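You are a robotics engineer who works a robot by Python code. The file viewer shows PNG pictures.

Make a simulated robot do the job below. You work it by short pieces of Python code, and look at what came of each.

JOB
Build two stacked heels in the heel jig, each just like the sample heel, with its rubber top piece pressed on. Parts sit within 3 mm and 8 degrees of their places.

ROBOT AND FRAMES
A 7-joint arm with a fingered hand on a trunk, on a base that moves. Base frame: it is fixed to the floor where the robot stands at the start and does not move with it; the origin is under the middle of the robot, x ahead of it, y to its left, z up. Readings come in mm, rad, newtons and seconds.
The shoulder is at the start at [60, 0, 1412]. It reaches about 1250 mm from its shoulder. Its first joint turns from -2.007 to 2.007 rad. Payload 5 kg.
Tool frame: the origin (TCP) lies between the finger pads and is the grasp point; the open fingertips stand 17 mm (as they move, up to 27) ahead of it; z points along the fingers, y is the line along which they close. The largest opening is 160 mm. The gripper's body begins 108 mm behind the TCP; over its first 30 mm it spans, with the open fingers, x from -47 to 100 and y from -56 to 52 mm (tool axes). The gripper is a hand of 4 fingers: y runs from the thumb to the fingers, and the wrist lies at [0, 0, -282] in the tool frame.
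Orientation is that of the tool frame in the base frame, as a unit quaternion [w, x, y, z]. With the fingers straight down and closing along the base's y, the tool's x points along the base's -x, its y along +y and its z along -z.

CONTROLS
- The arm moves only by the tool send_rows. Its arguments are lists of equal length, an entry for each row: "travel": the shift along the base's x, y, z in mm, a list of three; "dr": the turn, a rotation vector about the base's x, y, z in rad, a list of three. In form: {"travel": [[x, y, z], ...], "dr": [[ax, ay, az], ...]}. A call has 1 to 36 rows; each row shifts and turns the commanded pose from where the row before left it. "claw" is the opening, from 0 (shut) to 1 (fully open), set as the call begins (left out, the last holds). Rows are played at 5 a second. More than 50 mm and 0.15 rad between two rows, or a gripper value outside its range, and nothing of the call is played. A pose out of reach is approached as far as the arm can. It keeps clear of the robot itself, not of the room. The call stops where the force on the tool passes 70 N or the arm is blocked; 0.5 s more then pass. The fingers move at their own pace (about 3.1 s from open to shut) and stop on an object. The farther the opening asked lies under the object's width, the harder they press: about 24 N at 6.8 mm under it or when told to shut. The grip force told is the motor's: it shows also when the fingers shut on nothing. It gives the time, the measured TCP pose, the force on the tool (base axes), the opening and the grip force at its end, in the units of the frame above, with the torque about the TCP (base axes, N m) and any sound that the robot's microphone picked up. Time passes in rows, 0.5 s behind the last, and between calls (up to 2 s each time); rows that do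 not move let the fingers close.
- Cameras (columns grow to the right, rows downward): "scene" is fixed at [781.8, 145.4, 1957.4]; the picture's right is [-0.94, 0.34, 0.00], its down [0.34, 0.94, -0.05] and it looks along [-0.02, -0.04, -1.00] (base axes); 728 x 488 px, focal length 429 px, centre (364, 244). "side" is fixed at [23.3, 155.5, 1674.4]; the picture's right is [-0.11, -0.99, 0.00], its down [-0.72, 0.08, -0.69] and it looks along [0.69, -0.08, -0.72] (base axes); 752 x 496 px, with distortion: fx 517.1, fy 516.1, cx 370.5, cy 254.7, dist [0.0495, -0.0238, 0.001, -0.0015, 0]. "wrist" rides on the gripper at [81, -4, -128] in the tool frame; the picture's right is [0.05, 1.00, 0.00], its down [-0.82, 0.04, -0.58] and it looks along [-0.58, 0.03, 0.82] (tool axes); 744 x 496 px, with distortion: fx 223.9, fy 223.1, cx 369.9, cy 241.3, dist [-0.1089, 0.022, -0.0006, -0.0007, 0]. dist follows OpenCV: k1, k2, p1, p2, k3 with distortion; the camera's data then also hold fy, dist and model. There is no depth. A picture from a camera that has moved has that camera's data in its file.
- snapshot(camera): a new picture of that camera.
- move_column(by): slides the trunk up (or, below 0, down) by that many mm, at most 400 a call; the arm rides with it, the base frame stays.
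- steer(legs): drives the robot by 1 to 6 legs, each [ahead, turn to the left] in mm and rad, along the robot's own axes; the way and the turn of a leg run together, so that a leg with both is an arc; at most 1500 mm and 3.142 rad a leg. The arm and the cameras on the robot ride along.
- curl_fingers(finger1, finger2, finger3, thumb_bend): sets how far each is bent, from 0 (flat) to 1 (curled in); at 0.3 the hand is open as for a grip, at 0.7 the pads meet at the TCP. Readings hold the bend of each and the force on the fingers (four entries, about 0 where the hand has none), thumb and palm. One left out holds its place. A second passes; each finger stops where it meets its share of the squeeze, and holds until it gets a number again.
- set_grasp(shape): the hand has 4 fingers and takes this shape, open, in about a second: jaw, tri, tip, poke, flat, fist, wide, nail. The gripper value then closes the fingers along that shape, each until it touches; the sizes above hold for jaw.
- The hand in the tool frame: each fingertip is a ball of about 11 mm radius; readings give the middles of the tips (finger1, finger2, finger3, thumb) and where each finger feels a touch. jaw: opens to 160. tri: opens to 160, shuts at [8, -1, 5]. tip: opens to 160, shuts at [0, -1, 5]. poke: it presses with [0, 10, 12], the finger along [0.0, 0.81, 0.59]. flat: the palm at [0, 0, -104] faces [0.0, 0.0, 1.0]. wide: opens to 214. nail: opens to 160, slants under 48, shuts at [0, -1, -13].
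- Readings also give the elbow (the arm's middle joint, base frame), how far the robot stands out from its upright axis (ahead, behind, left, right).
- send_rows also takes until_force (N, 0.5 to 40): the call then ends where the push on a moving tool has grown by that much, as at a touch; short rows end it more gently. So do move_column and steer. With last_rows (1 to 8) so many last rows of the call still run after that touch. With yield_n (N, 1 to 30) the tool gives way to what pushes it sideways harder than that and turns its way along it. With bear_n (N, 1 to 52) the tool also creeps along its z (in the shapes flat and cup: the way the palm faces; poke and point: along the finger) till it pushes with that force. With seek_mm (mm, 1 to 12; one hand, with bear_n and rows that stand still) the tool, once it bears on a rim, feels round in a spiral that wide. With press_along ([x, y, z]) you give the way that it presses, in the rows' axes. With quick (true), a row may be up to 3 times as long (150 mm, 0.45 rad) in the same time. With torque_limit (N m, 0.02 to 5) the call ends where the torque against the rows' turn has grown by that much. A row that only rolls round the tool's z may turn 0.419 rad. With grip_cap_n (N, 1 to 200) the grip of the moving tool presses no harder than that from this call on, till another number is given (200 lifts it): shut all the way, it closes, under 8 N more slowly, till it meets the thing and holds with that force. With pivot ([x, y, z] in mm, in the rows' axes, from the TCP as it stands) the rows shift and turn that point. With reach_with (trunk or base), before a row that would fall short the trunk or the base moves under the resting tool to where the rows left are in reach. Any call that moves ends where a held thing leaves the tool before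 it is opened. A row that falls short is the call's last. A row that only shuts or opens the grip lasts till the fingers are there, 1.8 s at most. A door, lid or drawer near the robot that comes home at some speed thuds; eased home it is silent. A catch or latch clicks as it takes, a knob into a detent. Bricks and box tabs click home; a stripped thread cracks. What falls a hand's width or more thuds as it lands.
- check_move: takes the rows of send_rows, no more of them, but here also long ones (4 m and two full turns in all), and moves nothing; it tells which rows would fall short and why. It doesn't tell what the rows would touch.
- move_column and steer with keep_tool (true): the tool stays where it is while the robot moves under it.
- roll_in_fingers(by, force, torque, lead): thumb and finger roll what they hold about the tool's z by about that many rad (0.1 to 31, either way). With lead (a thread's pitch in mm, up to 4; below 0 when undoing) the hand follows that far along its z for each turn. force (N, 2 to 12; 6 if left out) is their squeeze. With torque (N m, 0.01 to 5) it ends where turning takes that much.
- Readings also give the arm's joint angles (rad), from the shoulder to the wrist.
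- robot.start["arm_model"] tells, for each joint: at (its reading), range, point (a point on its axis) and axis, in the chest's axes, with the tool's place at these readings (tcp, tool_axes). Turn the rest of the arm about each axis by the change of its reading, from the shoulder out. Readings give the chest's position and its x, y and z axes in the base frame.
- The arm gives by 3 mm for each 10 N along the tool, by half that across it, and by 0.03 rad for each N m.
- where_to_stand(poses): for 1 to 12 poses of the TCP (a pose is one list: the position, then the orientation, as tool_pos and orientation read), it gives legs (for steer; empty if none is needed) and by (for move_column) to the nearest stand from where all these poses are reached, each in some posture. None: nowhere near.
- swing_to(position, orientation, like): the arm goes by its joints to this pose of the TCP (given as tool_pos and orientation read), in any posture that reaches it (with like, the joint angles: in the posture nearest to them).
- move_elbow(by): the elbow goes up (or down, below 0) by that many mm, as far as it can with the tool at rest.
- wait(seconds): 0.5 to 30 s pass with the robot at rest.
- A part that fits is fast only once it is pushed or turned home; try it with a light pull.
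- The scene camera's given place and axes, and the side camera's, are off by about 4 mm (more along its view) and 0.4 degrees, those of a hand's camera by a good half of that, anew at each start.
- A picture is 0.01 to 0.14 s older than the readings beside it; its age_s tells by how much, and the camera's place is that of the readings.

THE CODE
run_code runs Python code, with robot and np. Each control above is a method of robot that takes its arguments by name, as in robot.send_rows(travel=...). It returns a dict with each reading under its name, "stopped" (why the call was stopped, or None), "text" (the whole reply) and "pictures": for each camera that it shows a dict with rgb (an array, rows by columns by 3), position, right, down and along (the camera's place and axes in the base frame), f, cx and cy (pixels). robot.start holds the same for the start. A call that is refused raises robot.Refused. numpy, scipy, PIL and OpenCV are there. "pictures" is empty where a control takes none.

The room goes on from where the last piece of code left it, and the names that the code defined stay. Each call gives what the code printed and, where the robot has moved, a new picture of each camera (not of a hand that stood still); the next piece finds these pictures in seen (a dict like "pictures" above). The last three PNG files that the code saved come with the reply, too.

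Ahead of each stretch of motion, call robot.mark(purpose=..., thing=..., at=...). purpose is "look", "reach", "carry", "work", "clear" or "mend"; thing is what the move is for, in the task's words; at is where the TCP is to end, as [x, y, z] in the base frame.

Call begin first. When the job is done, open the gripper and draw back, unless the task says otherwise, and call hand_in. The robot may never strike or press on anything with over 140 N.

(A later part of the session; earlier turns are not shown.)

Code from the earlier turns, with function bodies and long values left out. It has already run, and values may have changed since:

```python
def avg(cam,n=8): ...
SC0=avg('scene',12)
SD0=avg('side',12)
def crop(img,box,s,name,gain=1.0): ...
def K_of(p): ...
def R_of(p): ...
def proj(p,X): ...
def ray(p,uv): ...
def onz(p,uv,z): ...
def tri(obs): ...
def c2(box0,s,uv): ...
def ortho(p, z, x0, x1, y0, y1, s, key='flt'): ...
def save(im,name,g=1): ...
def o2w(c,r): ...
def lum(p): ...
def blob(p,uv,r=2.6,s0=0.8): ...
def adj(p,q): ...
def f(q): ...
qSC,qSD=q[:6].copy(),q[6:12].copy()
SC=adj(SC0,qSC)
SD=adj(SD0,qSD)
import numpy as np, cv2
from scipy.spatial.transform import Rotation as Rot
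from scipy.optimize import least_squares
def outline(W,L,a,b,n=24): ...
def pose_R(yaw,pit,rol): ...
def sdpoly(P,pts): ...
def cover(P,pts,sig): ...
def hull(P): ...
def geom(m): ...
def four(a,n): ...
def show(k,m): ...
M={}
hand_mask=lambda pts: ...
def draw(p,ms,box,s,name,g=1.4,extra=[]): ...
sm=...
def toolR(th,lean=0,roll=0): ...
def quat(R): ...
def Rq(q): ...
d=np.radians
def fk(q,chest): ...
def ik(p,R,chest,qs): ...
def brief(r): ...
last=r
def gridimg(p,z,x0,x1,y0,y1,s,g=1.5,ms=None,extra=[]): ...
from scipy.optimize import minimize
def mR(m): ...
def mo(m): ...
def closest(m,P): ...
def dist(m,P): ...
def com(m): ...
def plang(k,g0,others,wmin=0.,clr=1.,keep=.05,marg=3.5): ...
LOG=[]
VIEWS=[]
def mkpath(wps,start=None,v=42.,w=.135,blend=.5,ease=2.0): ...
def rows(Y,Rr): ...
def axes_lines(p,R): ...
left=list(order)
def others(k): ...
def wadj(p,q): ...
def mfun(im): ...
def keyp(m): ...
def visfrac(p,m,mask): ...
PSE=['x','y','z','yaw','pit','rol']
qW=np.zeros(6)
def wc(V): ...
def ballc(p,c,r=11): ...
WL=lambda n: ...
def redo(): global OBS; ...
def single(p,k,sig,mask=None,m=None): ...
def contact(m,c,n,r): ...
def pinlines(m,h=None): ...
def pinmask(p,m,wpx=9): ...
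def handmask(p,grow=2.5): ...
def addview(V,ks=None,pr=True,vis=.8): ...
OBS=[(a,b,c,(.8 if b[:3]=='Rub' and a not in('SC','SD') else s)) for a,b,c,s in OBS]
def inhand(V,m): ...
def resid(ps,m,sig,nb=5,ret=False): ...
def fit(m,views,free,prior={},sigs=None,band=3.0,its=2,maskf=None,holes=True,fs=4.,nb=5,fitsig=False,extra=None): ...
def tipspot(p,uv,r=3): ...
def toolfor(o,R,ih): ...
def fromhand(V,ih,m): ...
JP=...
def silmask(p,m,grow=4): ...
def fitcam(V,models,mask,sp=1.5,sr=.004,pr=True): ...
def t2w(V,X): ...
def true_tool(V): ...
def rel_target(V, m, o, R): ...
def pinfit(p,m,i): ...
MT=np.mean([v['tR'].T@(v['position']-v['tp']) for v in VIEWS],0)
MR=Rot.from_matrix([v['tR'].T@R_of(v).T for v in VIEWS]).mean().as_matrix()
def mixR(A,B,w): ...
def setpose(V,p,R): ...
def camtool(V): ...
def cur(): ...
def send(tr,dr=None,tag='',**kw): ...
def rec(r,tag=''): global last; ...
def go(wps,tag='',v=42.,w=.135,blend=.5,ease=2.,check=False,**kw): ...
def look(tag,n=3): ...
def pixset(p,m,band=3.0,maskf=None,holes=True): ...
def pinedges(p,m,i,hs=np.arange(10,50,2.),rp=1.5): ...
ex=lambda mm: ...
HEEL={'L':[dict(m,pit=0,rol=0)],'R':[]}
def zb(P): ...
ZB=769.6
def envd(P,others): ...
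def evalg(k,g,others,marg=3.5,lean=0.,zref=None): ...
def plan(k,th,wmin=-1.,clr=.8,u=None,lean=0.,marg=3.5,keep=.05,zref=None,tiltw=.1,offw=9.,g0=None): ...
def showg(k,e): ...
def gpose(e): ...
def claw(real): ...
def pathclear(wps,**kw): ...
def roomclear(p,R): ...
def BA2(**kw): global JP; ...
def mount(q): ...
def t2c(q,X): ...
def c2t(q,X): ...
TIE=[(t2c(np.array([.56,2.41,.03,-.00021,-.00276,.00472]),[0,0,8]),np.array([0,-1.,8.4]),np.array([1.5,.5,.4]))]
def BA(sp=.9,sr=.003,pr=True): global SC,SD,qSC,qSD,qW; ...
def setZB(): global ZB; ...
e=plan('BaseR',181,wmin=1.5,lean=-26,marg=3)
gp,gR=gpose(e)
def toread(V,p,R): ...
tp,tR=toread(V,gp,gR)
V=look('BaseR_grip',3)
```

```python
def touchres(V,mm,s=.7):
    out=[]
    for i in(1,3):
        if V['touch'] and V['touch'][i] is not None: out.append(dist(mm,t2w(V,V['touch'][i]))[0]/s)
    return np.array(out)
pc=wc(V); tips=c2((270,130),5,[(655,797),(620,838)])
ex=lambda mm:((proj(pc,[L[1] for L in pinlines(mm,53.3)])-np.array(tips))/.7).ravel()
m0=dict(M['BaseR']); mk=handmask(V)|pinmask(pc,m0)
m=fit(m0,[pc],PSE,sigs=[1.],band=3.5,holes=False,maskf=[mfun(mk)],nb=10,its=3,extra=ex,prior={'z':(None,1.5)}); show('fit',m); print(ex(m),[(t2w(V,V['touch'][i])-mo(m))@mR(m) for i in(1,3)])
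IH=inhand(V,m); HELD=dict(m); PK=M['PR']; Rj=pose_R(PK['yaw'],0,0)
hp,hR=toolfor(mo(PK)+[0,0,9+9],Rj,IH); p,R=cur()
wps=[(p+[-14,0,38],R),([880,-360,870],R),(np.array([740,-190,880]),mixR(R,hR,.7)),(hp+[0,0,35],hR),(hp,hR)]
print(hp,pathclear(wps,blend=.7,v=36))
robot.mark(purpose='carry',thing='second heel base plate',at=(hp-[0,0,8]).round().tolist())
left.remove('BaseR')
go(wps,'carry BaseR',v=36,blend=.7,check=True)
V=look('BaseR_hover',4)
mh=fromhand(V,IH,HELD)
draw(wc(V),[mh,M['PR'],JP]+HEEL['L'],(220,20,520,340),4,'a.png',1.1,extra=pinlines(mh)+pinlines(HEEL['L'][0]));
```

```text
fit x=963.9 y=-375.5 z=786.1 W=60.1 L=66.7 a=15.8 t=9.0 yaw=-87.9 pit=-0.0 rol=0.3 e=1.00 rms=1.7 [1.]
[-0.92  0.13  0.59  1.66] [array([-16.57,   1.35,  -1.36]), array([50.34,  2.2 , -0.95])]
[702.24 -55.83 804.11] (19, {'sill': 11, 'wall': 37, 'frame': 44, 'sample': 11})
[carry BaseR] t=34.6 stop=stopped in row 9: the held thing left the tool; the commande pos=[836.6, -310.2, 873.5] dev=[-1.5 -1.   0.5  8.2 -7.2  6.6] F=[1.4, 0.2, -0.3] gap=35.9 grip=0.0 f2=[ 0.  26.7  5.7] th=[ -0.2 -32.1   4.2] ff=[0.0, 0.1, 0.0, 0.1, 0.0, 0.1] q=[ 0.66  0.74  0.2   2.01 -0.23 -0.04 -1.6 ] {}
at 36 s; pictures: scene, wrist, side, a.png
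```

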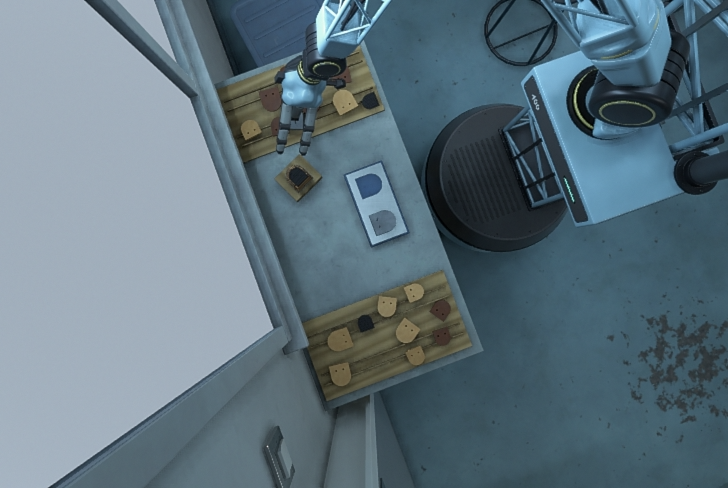

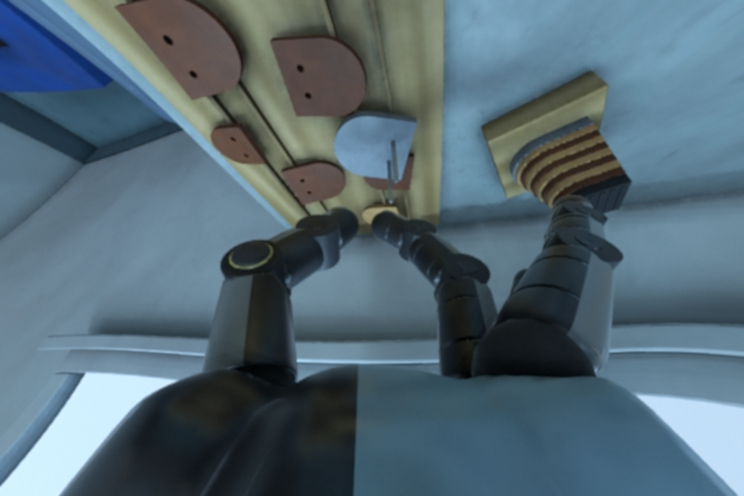

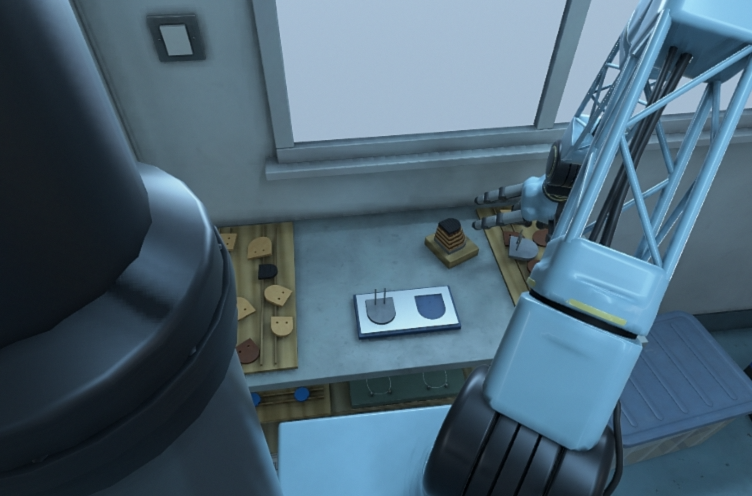

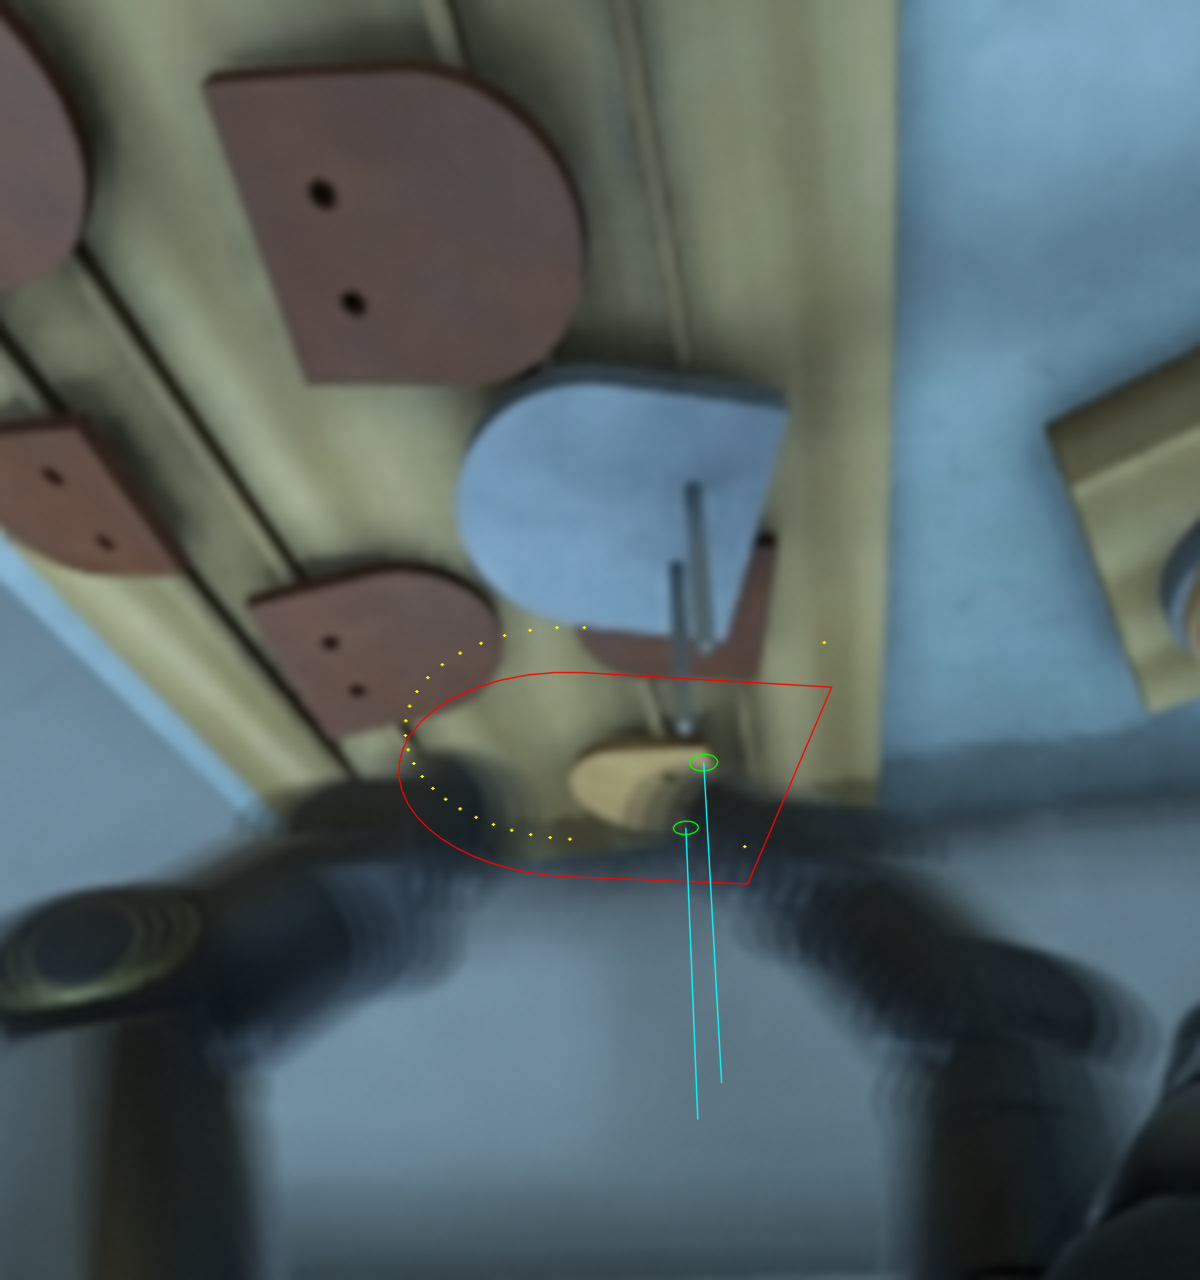

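```python
VIEWS.pop(); left.insert(0,'BaseR')
V=look('drop',4); V['tips']=np.array([[30,120,-10],[0,12,6],[-30,120,-10],[0,-14,4]])
A=adj(avg('scene',4),qSC); B=adj(avg('side',6),qSD)
pc=wc(V)
pts={'c_near':(788,408),'c_far':(724,642),'pin0':(692,487),'pin1':(677,565),'tip0':(706,648),'tip1':(684,727)}
uv=c2((220,20),4,list(pts.values()))
def kp(mm): 
    t=geom(mm)[0]; L=pinlines(mm,53.3); return np.array([t[0],t[-1],L[0][0],L[1][0],L[0][1],L[1][1]])
m0=dict(HELD,x=840,y=-290,z=790)
s=least_squares(lambda x:(proj(pc,kp(dict(m0,**dict(zip(PSE,x)))))-uv).ravel(),[m0[a] for a in PSE]); m0.update(zip(PSE,s.x)); show('init',m0); print(s.fun)
ks=[k for k in left if M[k]['y']<0 and k!='BaseR']
draw(pc,[m0]+[M[k] for k in('B3','B4','B5','B6','B7','T7')],(180,0,480,260),5,'a.png',1.3,extra=pinlines(m0));
draw(B,[m0]+[M[k] for k in ks],(480,195,570,285),10,'b.png',1.4,extra=pinlines(m0));
```

```text
init x=847.8 y=-292.7 z=790.9 W=60.1 L=66.7 a=15.8 t=9.0 yaw=-109.2 pit=1.8 rol=6.8 e=1.00 rms=1.7 [1.]
[ 0.15 -0.02  0.03 -0.27  0.08  0.13 -0.25  0.19 -0.14 -0.17  0.13  0.14]
at 36 s; pictures: a.png, b.png
```

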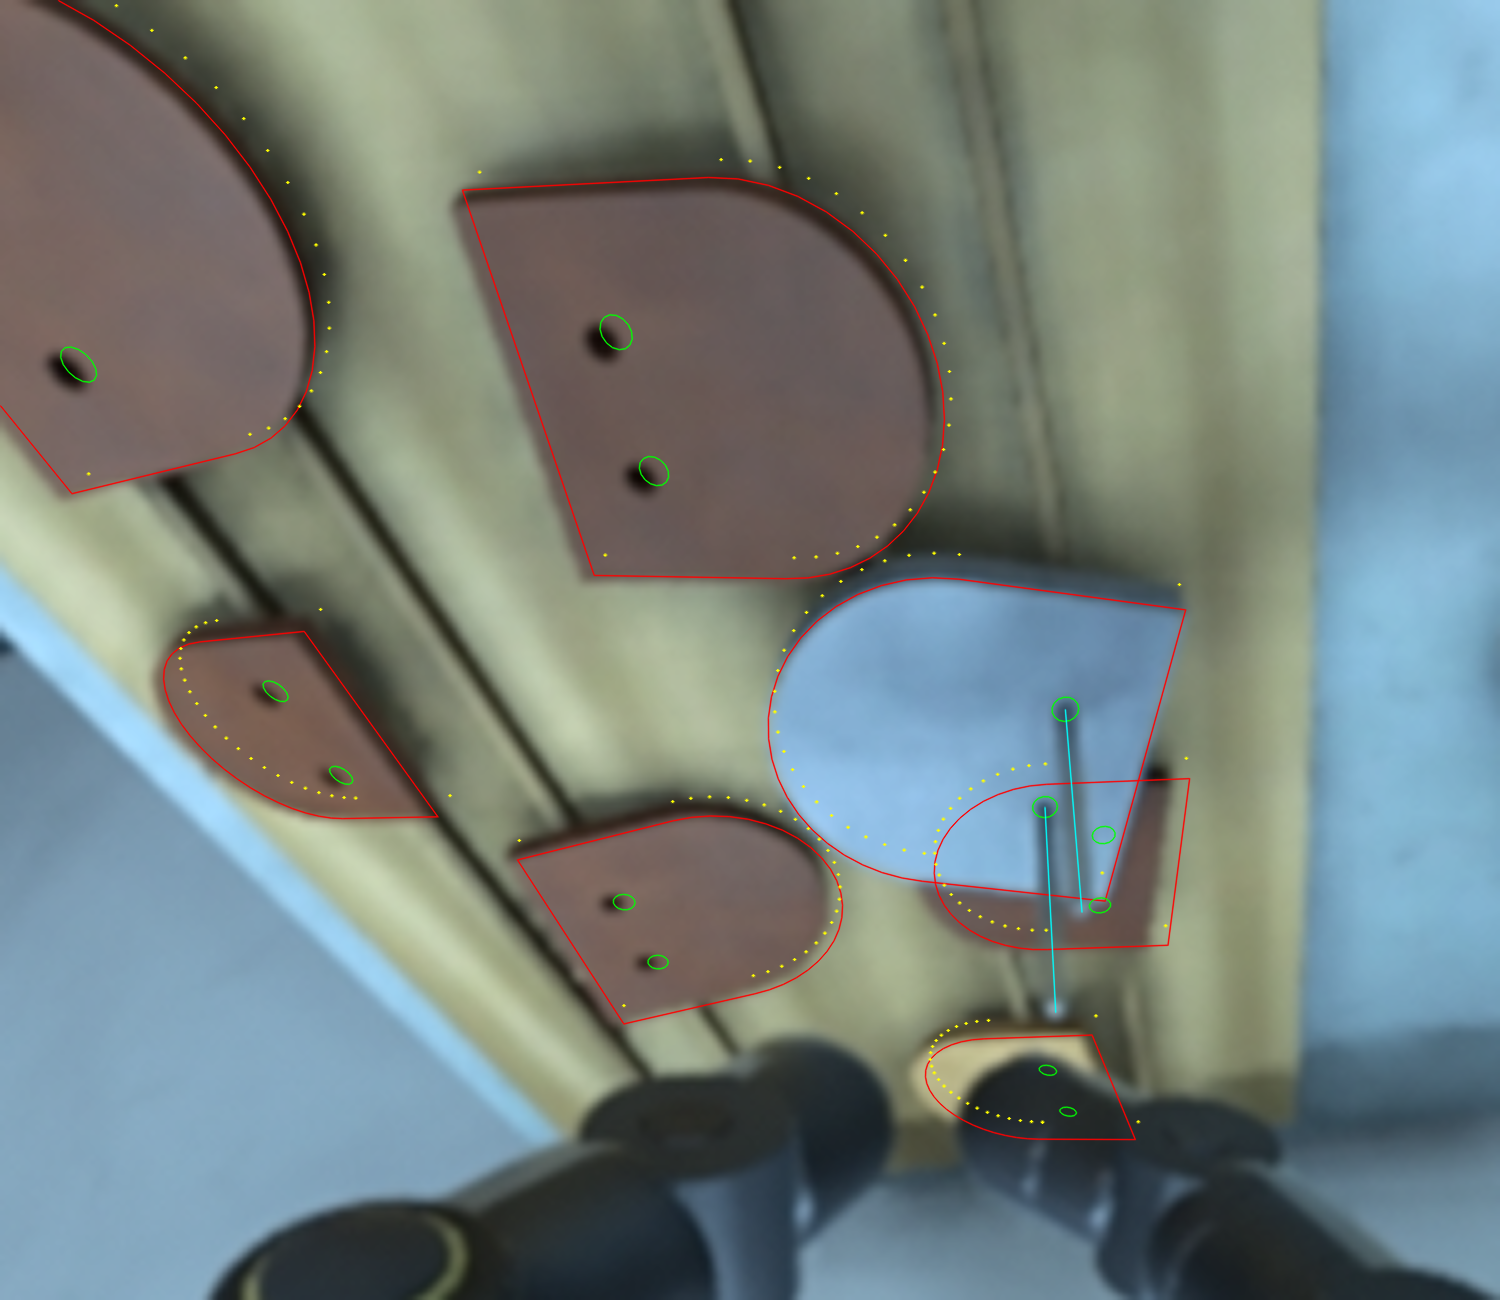

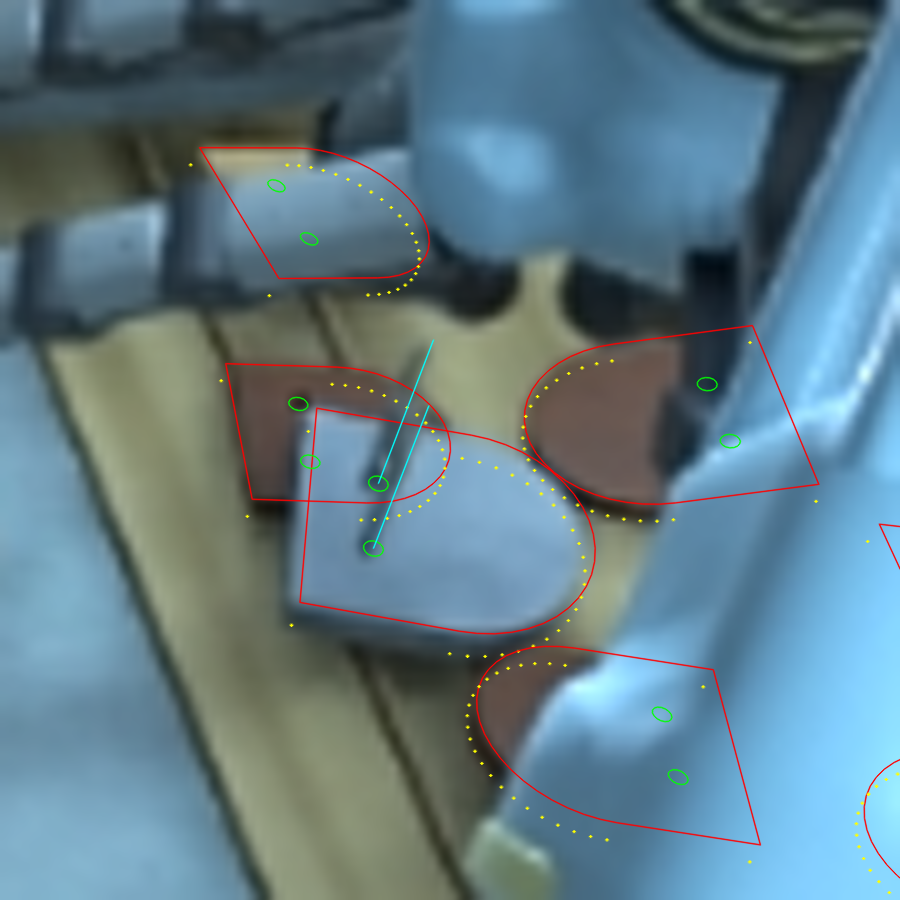

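```python
V['extra_mask']=silmask(pc,m0,2)|pinmask(pc,m0)
addview(V,['B4','B5','B6','B7'],vis=.7); BA2(); setZB(); del V['extra_mask']; pc=wc(V)
s=least_squares(lambda x:(proj(pc,kp(dict(m0,**dict(zip(PSE,x)))))-uv).ravel(),[m0[a] for a in PSE]); m0.update(zip(PSE,s.x))
tips=uv[4:]; ex=lambda mm:((proj(pc,[L[1] for L in pinlines(mm,53.3)])-np.array(tips))/.4).ravel()
B=dict(B); Bv=adj(dict(SD0,flt=B['flt']),qSD)
m=fit(m0,[pc,Bv],PSE,sigs=[1.,.5],band=3,holes=False,maskf=[mfun(pinmask(pc,m0)),None],nb=8,its=2,extra=ex); show('BaseR',m)
OBS=[o for o in OBS if o[1]!='BaseR']; M['BaseR']=m
sm=fit(sm|dict(x=874,y=-127,z=852),[SC,SD],['x','y','z','yaw'],sigs=[.4,.5],its=3,holes=False,band=2); show('sample',sm)
def stack(o,yaw,n,z0):
    # base whose top is at z0, n layers on it
    return [dict(x=o[0],y=o[1],z=z0+5.85*i,yaw=yaw,pit=0,rol=0,W=WL(i)[0],L=WL(i)[1],a=15.8,t=9 if i==0 else 6) for i in range(n+1)]
SAMP=stack(mo(sm),sm['yaw'],8,sm['z']-55)+[sm]
def handspheres(gap=60):
    S_=[]
    def seg(a,b,ra,rb,n=5):
        for s in np.linspace(0,1,n): S_.append([*(np.array(a)*(1-s)+np.array(b)*s),ra*(1-s)+rb*s])
    for x in(-30,30): seg((x,128,-10),(x,42,-104),10,15,12)
    h=gap/2
    seg((0,h+9.3,6),(0,h+24,-13),9.3,13); seg((0,h+24,-13),(0,h*.5+54,-52),13,14); seg((0,h*.5+54,-52),(0,42,-104),14,15)
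    seg((0,-h-11.5,3.7),(0,-h-24,-15),10.5,15); seg((0,-h-24,-15),(0,-h*.5-58,-52),15,16); seg((0,-h*.5-58,-52),(0,-42,-108),16,17)
    return np.array(S_)
def objclear(p,R,objs,gap=60,pins=[]):
    Sp=handspheres(gap); P=p+Sp[:,:3]@R.T; c=1e3
    for m_ in objs: c=min(c,(dist(m_,P)-Sp[:,3]).min())
    for b in pins:
        for L in pinlines(b):
            q=P.copy(); q[:,:2]=L[0][:2]; q[:,2]=np.clip(q[:,2],L[0][2],L[1][2]); c=min(c,(np.linalg.norm(P-q,axis=1)-Sp[:,3]-1.8).min())
    return c
def plan(k,th,wt=-1.5,clr=.6,u=None,lean=0.,marg=3.5,keep=.05,zref=None,tiltw=.1,offw=9.,g0=None,pr=True):
    yv=toolR(d(th))[:,1]; l=yv@mR(M[k]); a=np.arctan2(l[1],l[0]); oth=others(k)
    g0=np.array(g0 if g0 is not None else [u if u is not None else (10 if abs(np.cos(a))>.7 else 6),0,1,a,0],float); sc=np.array([3,3,1,.1,.05])
    def cost(x):
        e=evalg(k,g0+x*sc,oth,marg,lean,zref)
        return (max(e['ang'])/9)**2+.3*(min(e['ang'])/9)**2+sum(5*max(0,clr-v)**2 for v in e['cl'].values())+(e['off']/offw)**2+sum((wt-w)**2*.15 for w in e['w'])+(e['g'][4]/tiltw)**2+keep*(x[3]**2+x[0]**2+x[1]**2)
    s=minimize(cost,np.zeros(5),method='Nelder-Mead',options=dict(initial_simplex=np.r_[np.zeros((1,5)),np.eye(5)],maxfev=450,xatol=.02,fatol=.003))
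    e=evalg(k,g0+s.x*sc,oth,marg,lean,zref); e['cost']=s.fun
    if pr:
        showg(k,e); p,R=gpose(e); print('    sample %.0f'%objclear(p,R,SAMP,e['gap']+7),{a:round(float(v)) for a,v in roomclear(p,R).items() if a!='sample' and v<40})
    return e
for th in(161,-19,71,-109):
    for u in(8,18): plan('BaseR',th,wt=-2,u=u)
```

```text
drop B4 [ 1.3 -3.7 -1.6] [ 0.7 -0.3 -1.4] 6.0 55.8 61.4
drop B5 [-0.8 -1.   1.7] [-0.8 -0.3 -1. ] 4.5 42.5 45.3
drop B6 [ 0.8 -2.6 -0.4] [-0.3  1.3  0.4] 2.5 55.8 61.4
qW [ 0.01  2.11  0.28  2.3  -2.63  6.1 ] tie [-0.19  0.84 -0.55]
   overjig [ 0.54  0.11  0.25 -1.7   0.2  -1.18] rms 0.19
   BaseL [ 0.38 -0.39  0.21 -1.55 -0.18  1.93] rms 0.32
   start [ 0.58 -0.18 -0.16 -0.45 -0.31  1.62] rms 0.19
   BaseL_grip [-0.28 -1.21  0.32 -2.18 -0.48  0.56] rms 0.73
   BaseR [-1.17  0.29 -0.45  0.19  0.22  0.29] rms 0.11
   drop [-0.69  1.34  0.39  2.79 -0.68  3.04] rms 0.22
jig shift [ 0.21 -0.25  0.01]
ZB 769.7 B2 775.4
BaseR x=848.0 y=-290.4 z=791.0 W=60.1 L=66.7 a=15.8 t=9.0 yaw=-109.2 pit=1.8 rol=6.4 e=1.00 rms=3.2 [1.  0.5]
sample x=875.1 y=-127.7 z=850.4 W=40.6 L=42.4 a=16.0 t=8.0 yaw=-64.3 pit=0.0 rol=0.0 e=1.00 rms=4.1 [0.4 0.5]
BaseR cost 0.1 uvw [11.   0.3 -1.8] dir [-179.    1.] ang [0. 0.] w [-1.9 -1.8] low [-12.9 -15.4] off 0 gap 66.7 th 162 {'board': 2.9, 'B3': 1.3}
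    sample 6 {}
BaseR cost 0.1 uvw [21.1  0.4 -2.2] dir [-179.    1.] ang [0. 0.] w [-2.2 -1.7] low [-13.1 -15.3] off 0 gap 66.7 th 161 {'board': 3.0, 'B3': 0.9}
    sample 5 {}
BaseR cost 0.1 uvw [10.3 -0.2 -2. ] dir [1. 1.] ang [0. 0.] w [-2.1 -1.3] low [-13.1 -14.9] off 1 gap 66.7 th -18 {'B3': 0.9}
    sample 59 {}
BaseR cost 0.1 uvw [20.7 -0.  -1.8] dir [1. 1.] ang [0. 0.] w [-2.  -1.5] low [-13. -15.] off 1 gap 66.7 th -18 {'B3': 0.9}
    sample 59 {}
BaseR cost 12.9 uvw [9.  2.1 1.5] dir [92. -1.] ang [ 2. 21.] w [-0.5  3.9] low [-11.5  -9.5] off 5 gap 59.5 th 73 {'rail': 0.1, 'B3': 0.5}
    sample 120 {}
BaseR cost 8.2 uvw [17.8  1.1  1.1] dir [90. -1.] ang [ 0. 15.] w [-0.4  2.8] low [-11.4 -10.6] off 3 gap 59.8 th 71 {'rail': 0.2, 'B6': 0.3, 'B3': 0.5}
    sample 127 {}
BaseR cost 7.5 uvw [6.2 1.4 1.6] dir [-92.   2.] ang [11. 11.] w [1.7 1.8] low [ -9.2 -11.8] off 8 gap 59.8 th -111 {'rail': 0.4, 'B3': 0.5}
    sample 110 {}
BaseR cost 2.8 uvw [16.7  2.7 -0.5] dir [-89.  -1.] ang [3. 6.] w [-2.5  1.6] low [-13.5 -11.8] off 2 gap 60.1 th -108 {'board': 1.8, 'rail': 1.0, 'B6': 1.4, 'B3': 0.5}
    sample 123 {}
at 36 s; pictures: none, as the robot has not moved
```

```python
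best=None
for a in(181,183,185,187):
    e=evalg('BaseR',[11,-.8,-1.8,d(a),d(1)],others('BaseR')); e['cost']=0; showg(str(a),e); print(objclear(*gpose(e),SAMP,74))
e=evalg('BaseR',[11,-.8,-1.8,d(184.5),d(1)],others('BaseR')); gp,gR=gpose(e)
robot.mark(purpose='mend',thing='second heel base plate',at=gp.round().tolist())
p,R=cur()
wps=[(gp-gR[:,2]*82,gR),(gp-gR[:,2]*28,gR)]
Y,Rr=mkpath(wps,v=20,w=.07); print(len(Y),[round(objclear(y,r,SAMP,74)) for y,r in zip(Y,Rr.as_matrix())],Y[:,2].round())
go(wps,'over BaseR',v=20,w=.07,claw=claw(74),check=True)
V=look('BaseR2',4); pc=wc(V)
V['extra_mask']=silmask(pc,M['BaseR'],2)|pinmask(pc,M['BaseR'])
addview(V,['B4','B5','B6','B7','T8'],vis=.7); BA2(); del V['extra_mask']
draw(wc(V),[M[k] for k in('BaseR','B3','B4','B5','B6','T7')],(180,20,560,320),4,'a.png',1.3,extra=pinlines(M['BaseR']));
```

```text
181 cost 0.0 uvw [11.  -0.8 -1.8] dir [181.   1.] ang [2. 1.] w [-2.2 -1.4] low [-13.1 -14.9] off 1 gap 66.7 th 162 {'board': 3.2, 'B3': 1.7}
5.5100295366627545
183 cost 0.0 uvw [11.  -0.8 -1.8] dir [183.   1.] ang [3. 1.] w [-2.2 -1.4] low [-13.1 -14.9] off 1 gap 66.8 th 164 {'board': 3.5, 'B3': 2.7}
8.321009011768183
185 cost 0.0 uvw [11.  -0.8 -1.8] dir [185.   1.] ang [6. 0.] w [-2.2 -1.4] low [-13.1 -14.9] off 1 gap 66.8 th 166 {'board': 3.7, 'B3': 3.8}
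11.48264378110532
187 cost 0.0 uvw [11.  -0.8 -1.8] dir [187.   1.] ang [8. 0.] w [-2.2 -1.4] low [-13.1 -14.9] off 1 gap 67.0 th 168 {'board': 3.9}
8.531469229666513
11 [33, 33, 35, 37, 39, 41, 43, 34, 27, 22, 20] [874. 874. 874. 874. 874. 875. 874. 859. 840. 826. 821.]
[over BaseR] t=38.3 stop=None pos=[838.2, -304.7, 822.0] dev=[-0.3  1.6  0.7  1.8 -2.9  6.7] F=[0.4, -0.4, -0.2] gap=68.9 grip=0.1 f2=[-0.1 45.   6.6] th=[ -0.6 -46.9   4.8] ff=[0.1, 0.0, 0.0, 0.0, 0.1, 0.0] q=[ 0.64  0.89  0.23  1.75 -0.26  0.42 -1.6 ] {}
BaseR2 B5 [ 0.4 -0.9  0.9] [ 0.2  0.2 -0.1] 2.9 42.5 45.3
BaseR2 B6 [ 0.7 -1.6  0.6] [-0.5  0.3  0.7] 2.7 55.8 61.4
BaseR2 B7 [ 0.9 -1.2  0.5] [ 0.3  0.6 -0.4] 6.1 51.3 56.0
qW [ 0.09  2.16  0.35  2.48 -2.51  6.18] tie [-0.25  0.98 -0.52]
   BaseL [ 0.44 -0.49  0.17 -1.73 -0.37  2.03] rms 0.32
   start [ 0.65 -0.24 -0.17 -0.9  -0.49  1.78] rms 0.2
   BaseL_grip [-0.22 -1.34  0.28 -2.35 -0.63  0.68] rms 0.73
   BaseR [-1.09  0.05 -0.33  0.2   0.22 -0.09] rms 0.12
   drop [-0.46  0.99  0.47  3.11 -0.33  2.75] rms 0.23
   BaseR2 [-0.69  1.15 -0.04  0.94  0.16  0.59] rms 0.13
jig shift [ 0.21 -0.21  0.02]
at 38 s; pictures: scene, wrist, side, a.png
```

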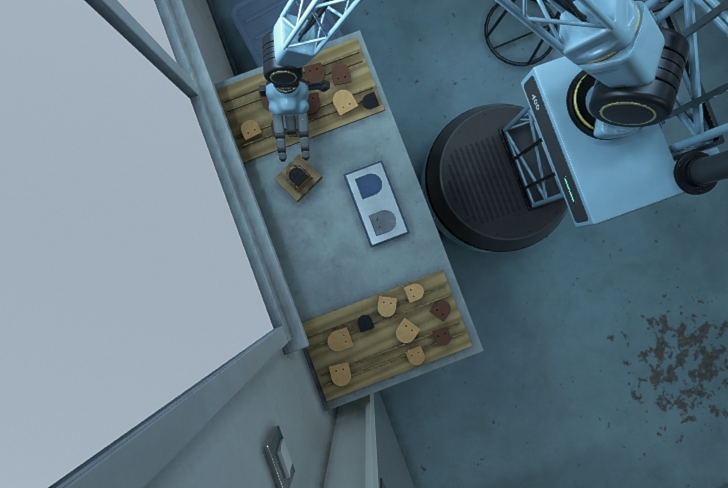

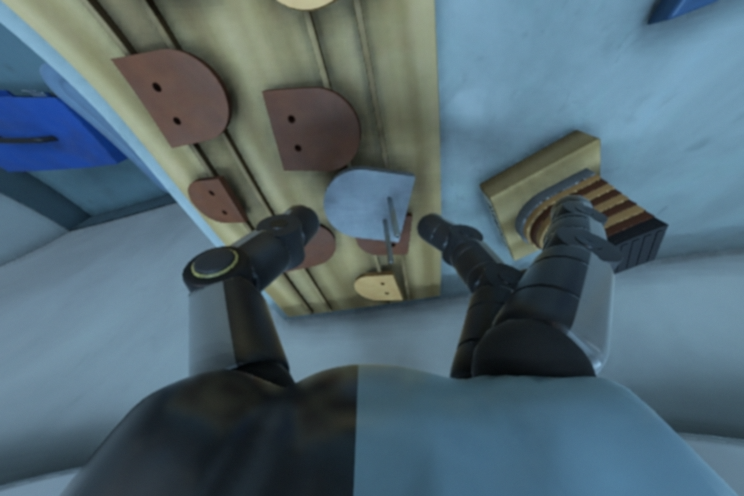

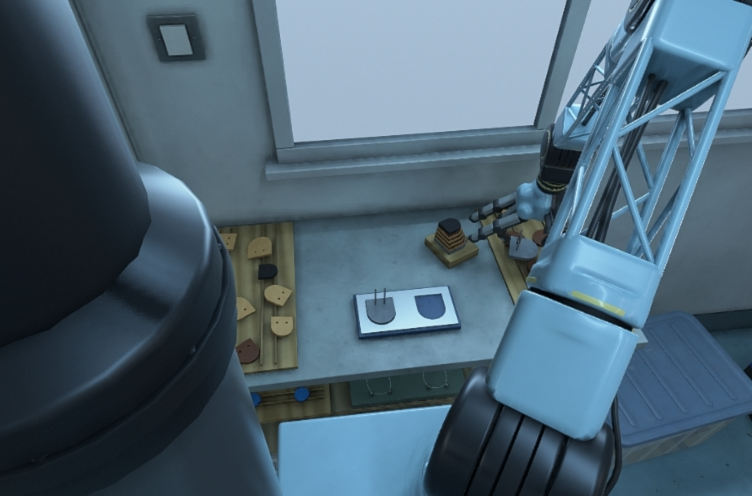

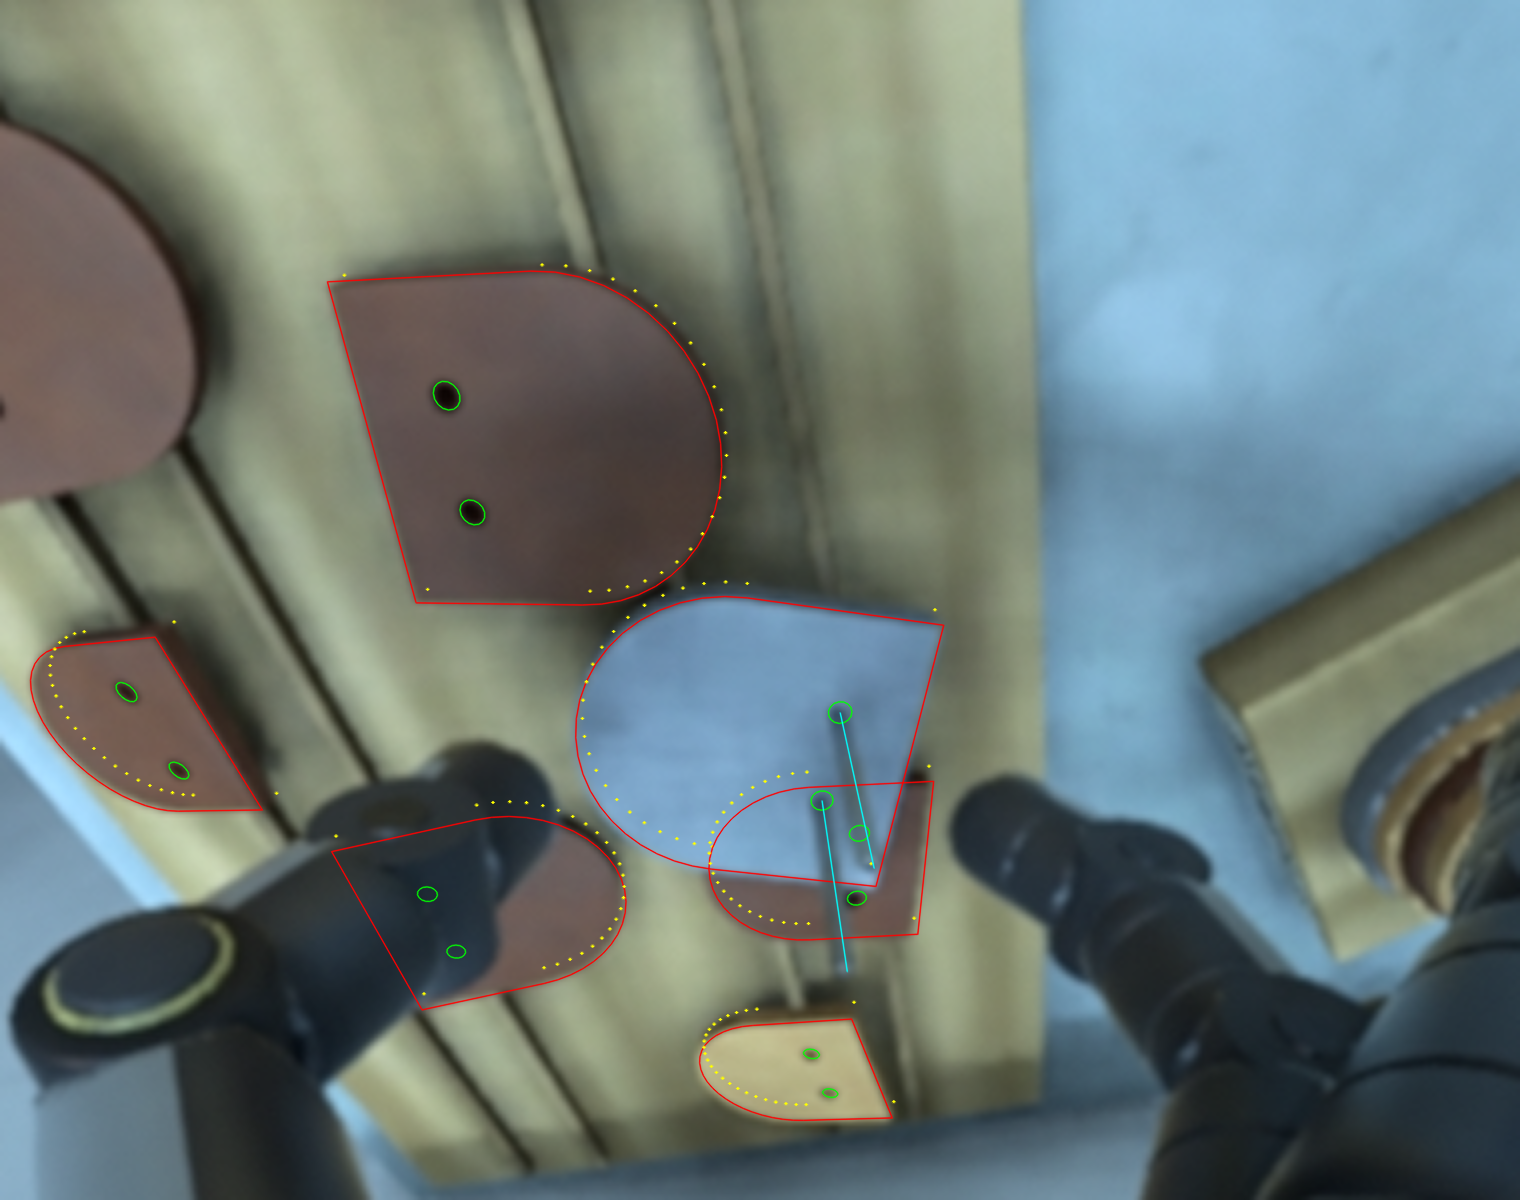

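```python
e=evalg('BaseR',[11,-.8,-3.0,d(184.5),d(1)],others('BaseR')); e['cost']=0; showg('BaseR',e); gp,gR=gpose(e)
tp,tR=toread(V,gp,gR)
go([(tp,tR)],'down',v=10,ease=.5,until_force=2.5)
if not last['stopped']:
    send([[0,0,0]],tag='close',claw=0,grip_cap_n=8)
V=look('BaseR2_grip',3); V['dq']=VIEWS[-2]['dq'].copy()
draw(wc(V),[M[k] for k in('BaseR','B3','B6')],(270,130,510,320),5,'a.png',1.3,extra=pinlines(M['BaseR']));
```

```text
BaseR cost 0.0 uvw [11.  -0.8 -3. ] dir [184.   1.] ang [5. 0.] w [-3.4 -2.6] low [-14.3 -16.1] off 1 gap 66.8 th 165 {'board': 2.4, 'B3': 3.1}
[down] t=40.0 stop=None pos=[843.3, -308.7, 792.1] dev=[ 0.7 -1.4 -0.3  2.8 -2.8  7.3] F=[-0.4, -0.4, 0.3] gap=68.9 grip=0.0 f2=[-0.1 45.   6.6] th=[ -0.6 -46.9   4.8] ff=[0.1, 0.0, 0.0, 0.1, 0.0, 0.0] q=[ 0.63  0.94  0.22  1.72 -0.26  0.4  -1.59] {}
[close] t=41.3 stop=None pos=[843.3, -308.8, 792.0] dev=[ 0.5 -1.1 -0.3  1.9 -1.9  5.1] F=[0.3, -0.3, 0.2] gap=61.3 grip=8.5 f2=[-0.5 41.3  5.6] th=[  0.5 -44.4   4.7] ff=[0.0, 7.5, 0.0, 0.1, 7.5, 0.1] q=[ 0.63  0.94  0.22  1.72 -0.27  0.4  -1.59] {'mean force': [0.1, 0.27, -0.06], 'touch': [None, [0.7, 32.8, 6.0], None, [2.1, -34.5, 4.2]]}
at 41 s; pictures: scene, wrist, side, a.png
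```

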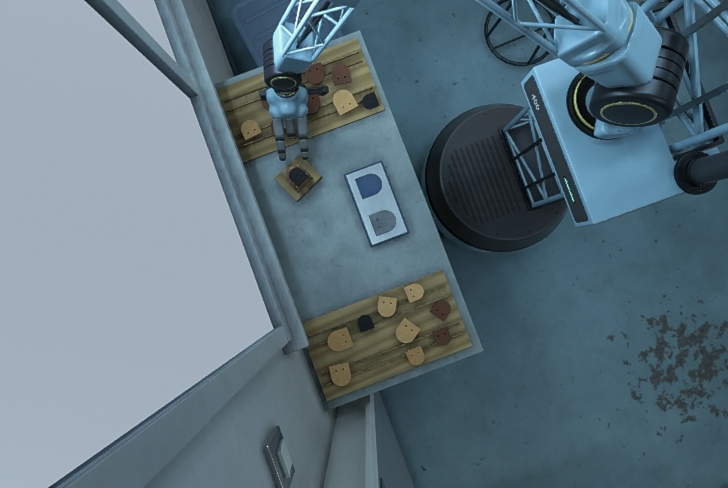

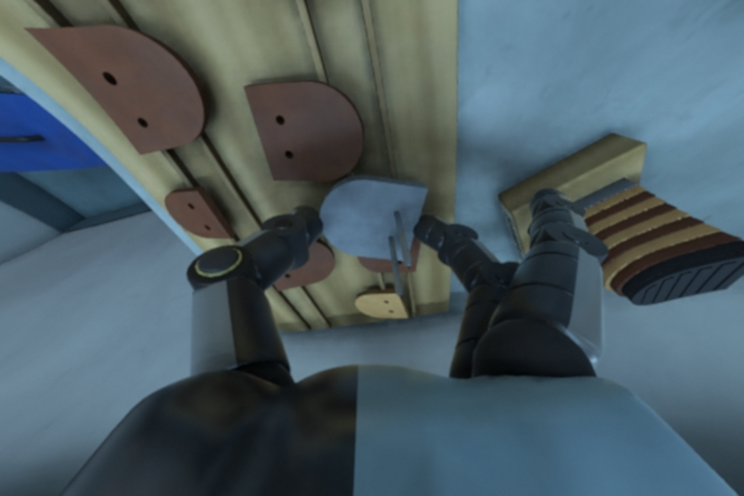

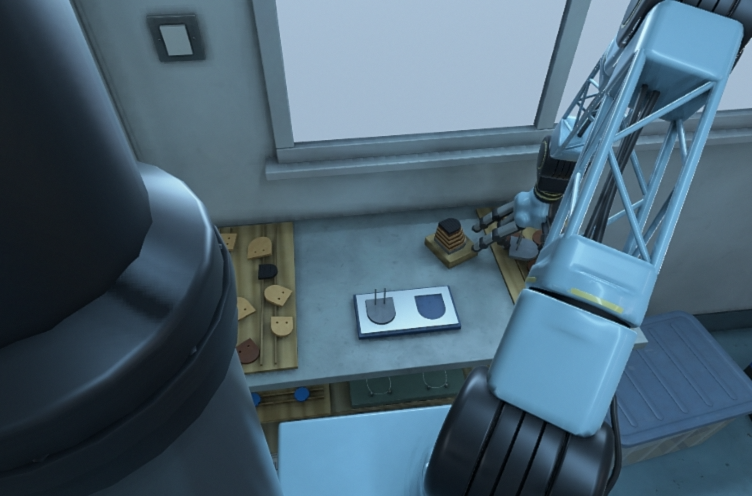

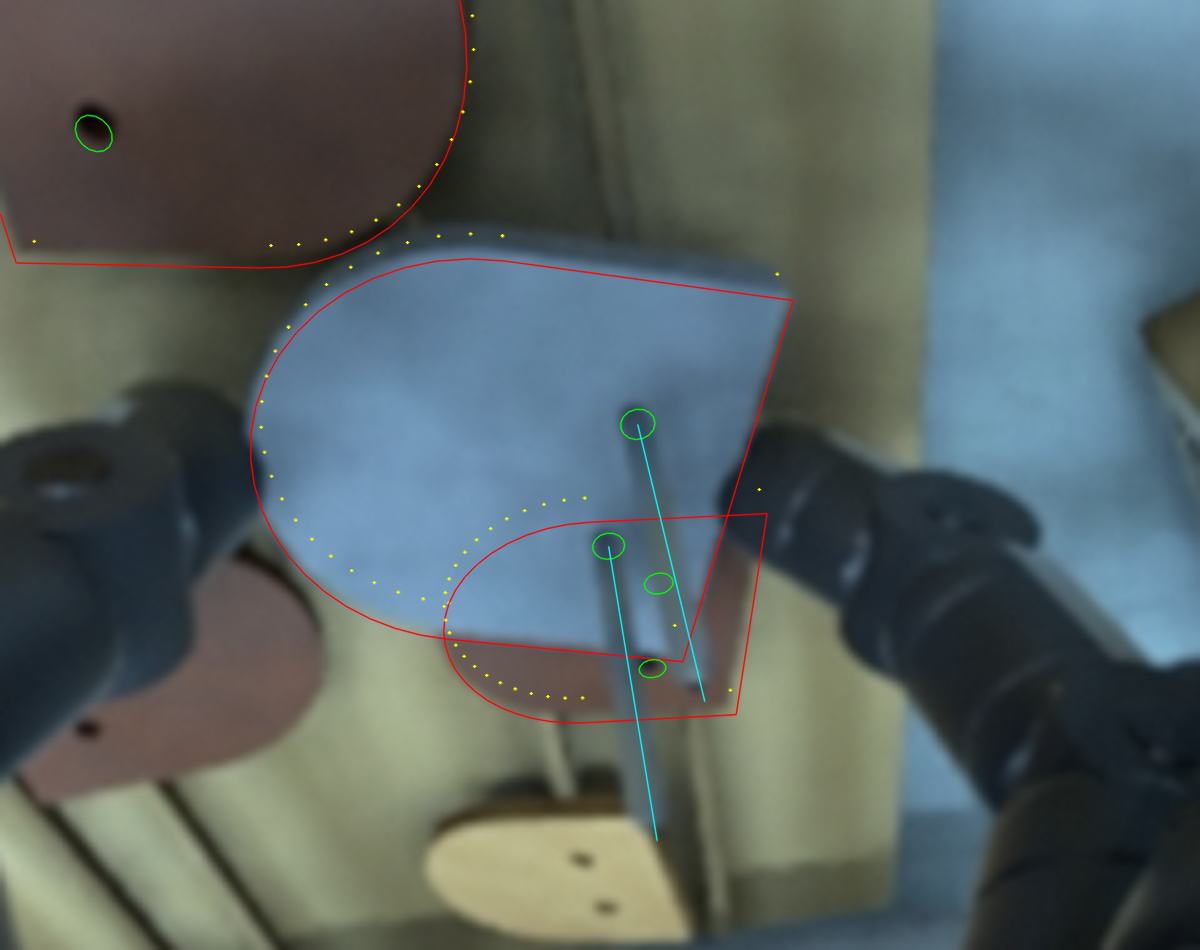

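```python
for t,r in LOG: print(t,r['grip_force'],r['finger forces'][1],r['fingertips'][0],r['bend'])
pc=wc(V); tips=c2((270,130),5,[(692,682),(648,822)])
ex=lambda mm:((proj(pc,[L[1] for L in pinlines(mm,53.3)])-np.array(tips))/.7).ravel()
m0=dict(M['BaseR']); m0['x']-=1; mk=handmask(V)|pinmask(pc,m0)
m=fit(m0,[pc],PSE,sigs=[1.],band=3.5,holes=False,maskf=[mfun(mk)],nb=10,its=3,extra=ex,prior={'z':(None,1.5)}); show('fit',m); print(ex(m),[(t2w(V,V['touch'][i])-mo(m))@mR(m) for i in(1,3)])
IH=inhand(V,m); HELD=dict(m); PK=M['PR']; Rj=pose_R(PK['yaw'],0,0); print(IH)
hp,hR=toolfor(mo(PK)+[0,0,9+10],Rj,IH); p,R=cur()
wps=[(p+[-2,-4,62],R),([770,-290,866],mixR(R,hR,.15)),(np.array([705,-170,850]),mixR(R,hR,.7)),(hp+[0,0,30],hR),(hp,hR)]
Y,Rr=mkpath(wps,blend=.7,v=34); print(len(Y),[round(objclear(y,r,SAMP,67,pins=HEEL['L'])) for y,r in zip(Y,Rr.as_matrix())])
```

```text
over jig 0.1 0.0 [29.3, 124.4, -14.1] [0.01, 0.51, 0.01, 0.51]
hover BaseL 0.0 0.0 [29.3, 124.4, -14.1] [0.01, 0.51, 0.01, 0.51]
down 0.0 0.0 [30.0, 124.4, -15.1] [0.01, 0.52, 0.01, 0.52]
close 14.2 8.3 [29.8, 119.4, -10.8] [0.06, 0.56, 0.06, 0.55]
carry BaseL 14.2 11.0 [29.7, 93.9, 4.9] [0.27, 0.6, 0.23, 0.57]
align 13.5 11.0 [29.7, 93.9, 4.9] [0.27, 0.6, 0.23, 0.57]
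lower 14.1 11.6 [29.7, 93.9, 4.9] [0.27, 0.6, 0.23, 0.57]
ease 13.8 12.2 [29.7, 93.9, 4.9] [0.27, 0.6, 0.23, 0.58]
open 0.1 0.0 [30.1, 125.0, -15.4] [0.01, 0.51, 0.02, 0.51]
to BaseR 0.1 0.0 [30.1, 125.0, -15.4] [0.01, 0.53, 0.02, 0.53]
down 0.1 0.0 [30.1, 125.0, -15.4] [0.01, 0.53, 0.02, 0.53]
close 8.2 5.0 [29.3, 120.3, -9.5] [0.05, 0.55, 0.05, 0.55]
carry BaseR 0.0 0.1 [29.5, 123.6, -12.7] [0.04, 0.62, 0.04, 0.6]
over BaseR 0.1 0.0 [29.7, 124.1, -15.4] [0.02, 0.53, 0.02, 0.53]
down 0.0 0.0 [29.7, 124.1, -15.4] [0.02, 0.53, 0.02, 0.53]
close 8.5 7.5 [30.2, 110.7, -4.4] [0.14, 0.55, 0.14, 0.55]
fit x=847.1 y=-290.6 z=790.3 W=60.1 L=66.7 a=15.8 t=9.0 yaw=-109.1 pit=2.4 rol=6.4 e=1.00 rms=1.8 [1.]
[ 0.65  0.85 -0.02  1.01] [array([-15.89,  -2.57,  -3.24]), array([51.31,  1.55, -2.12])]
(array([-0.56, 16.79,  2.6 ]), array([[ 0.08, -1.  , -0.  ],
       [-1.  , -0.08,  0.01],
       [-0.01, -0.  , -1.  ]]))
17 [11, 14, 21, 31, 37, 39, 36, 28, 22, 18, 17, 11, 9, 22, 36, 40, 40]
at 41 s; pictures: none, as the robot has not moved
```

```python
wps=[(p+[-2,-6,65],R),([760,-295,872],mixR(R,hR,.15)),(np.array([685,-170,865]),mixR(R,hR,.7)),(hp+[-3,0,35],hR),(hp,hR)]
Y,Rr=mkpath(wps,blend=.7,v=34); print(len(Y),[round(objclear(y,r,SAMP,67,pins=HEEL['L'])) for y,r in zip(Y,Rr.as_matrix())])
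robot.mark(purpose='carry',thing='second heel base plate',at=(hp-[0,0,6]).round().tolist())
left.remove('BaseR')
go(wps,'carry BaseR',v=34,blend=.7,check=True)
V=look('BaseR_hover',4)
mh=fromhand(V,IH,HELD)
draw(wc(V),[mh,M['PR'],JP]+HEEL['L'],(220,0,520,320),4,'a.png',1.1,extra=pinlines(mh)+pinlines(HEEL['L'][0]));
```

```text
17 [11, 14, 23, 34, 42, 48, 49, 42, 39, 38, 39, 32, 24, 28, 38, 40, 40]
[carry BaseR] t=45.0 stop=None pos=[702.4, -56.1, 801.7] dev=[ 0.   1.5  1.1 -1.8  5.8  0.3] F=[0.2, -0.6, -1.3] gap=60.9 grip=7.7 f2=[-0.5 41.3  5.6] th=[  0.5 -44.4   4.7] ff=[0.0, 7.5, 0.0, 0.1, 7.5, 0.0] q=[ 0.03  0.75 -0.09  2.2   0.32  0.19 -0.51] {'touch': [None, [1.4, 32.9, 5.9], None, [2.4, -34.4, 3.7]]}
at 45 s; pictures: scene, wrist, side, a.png
```

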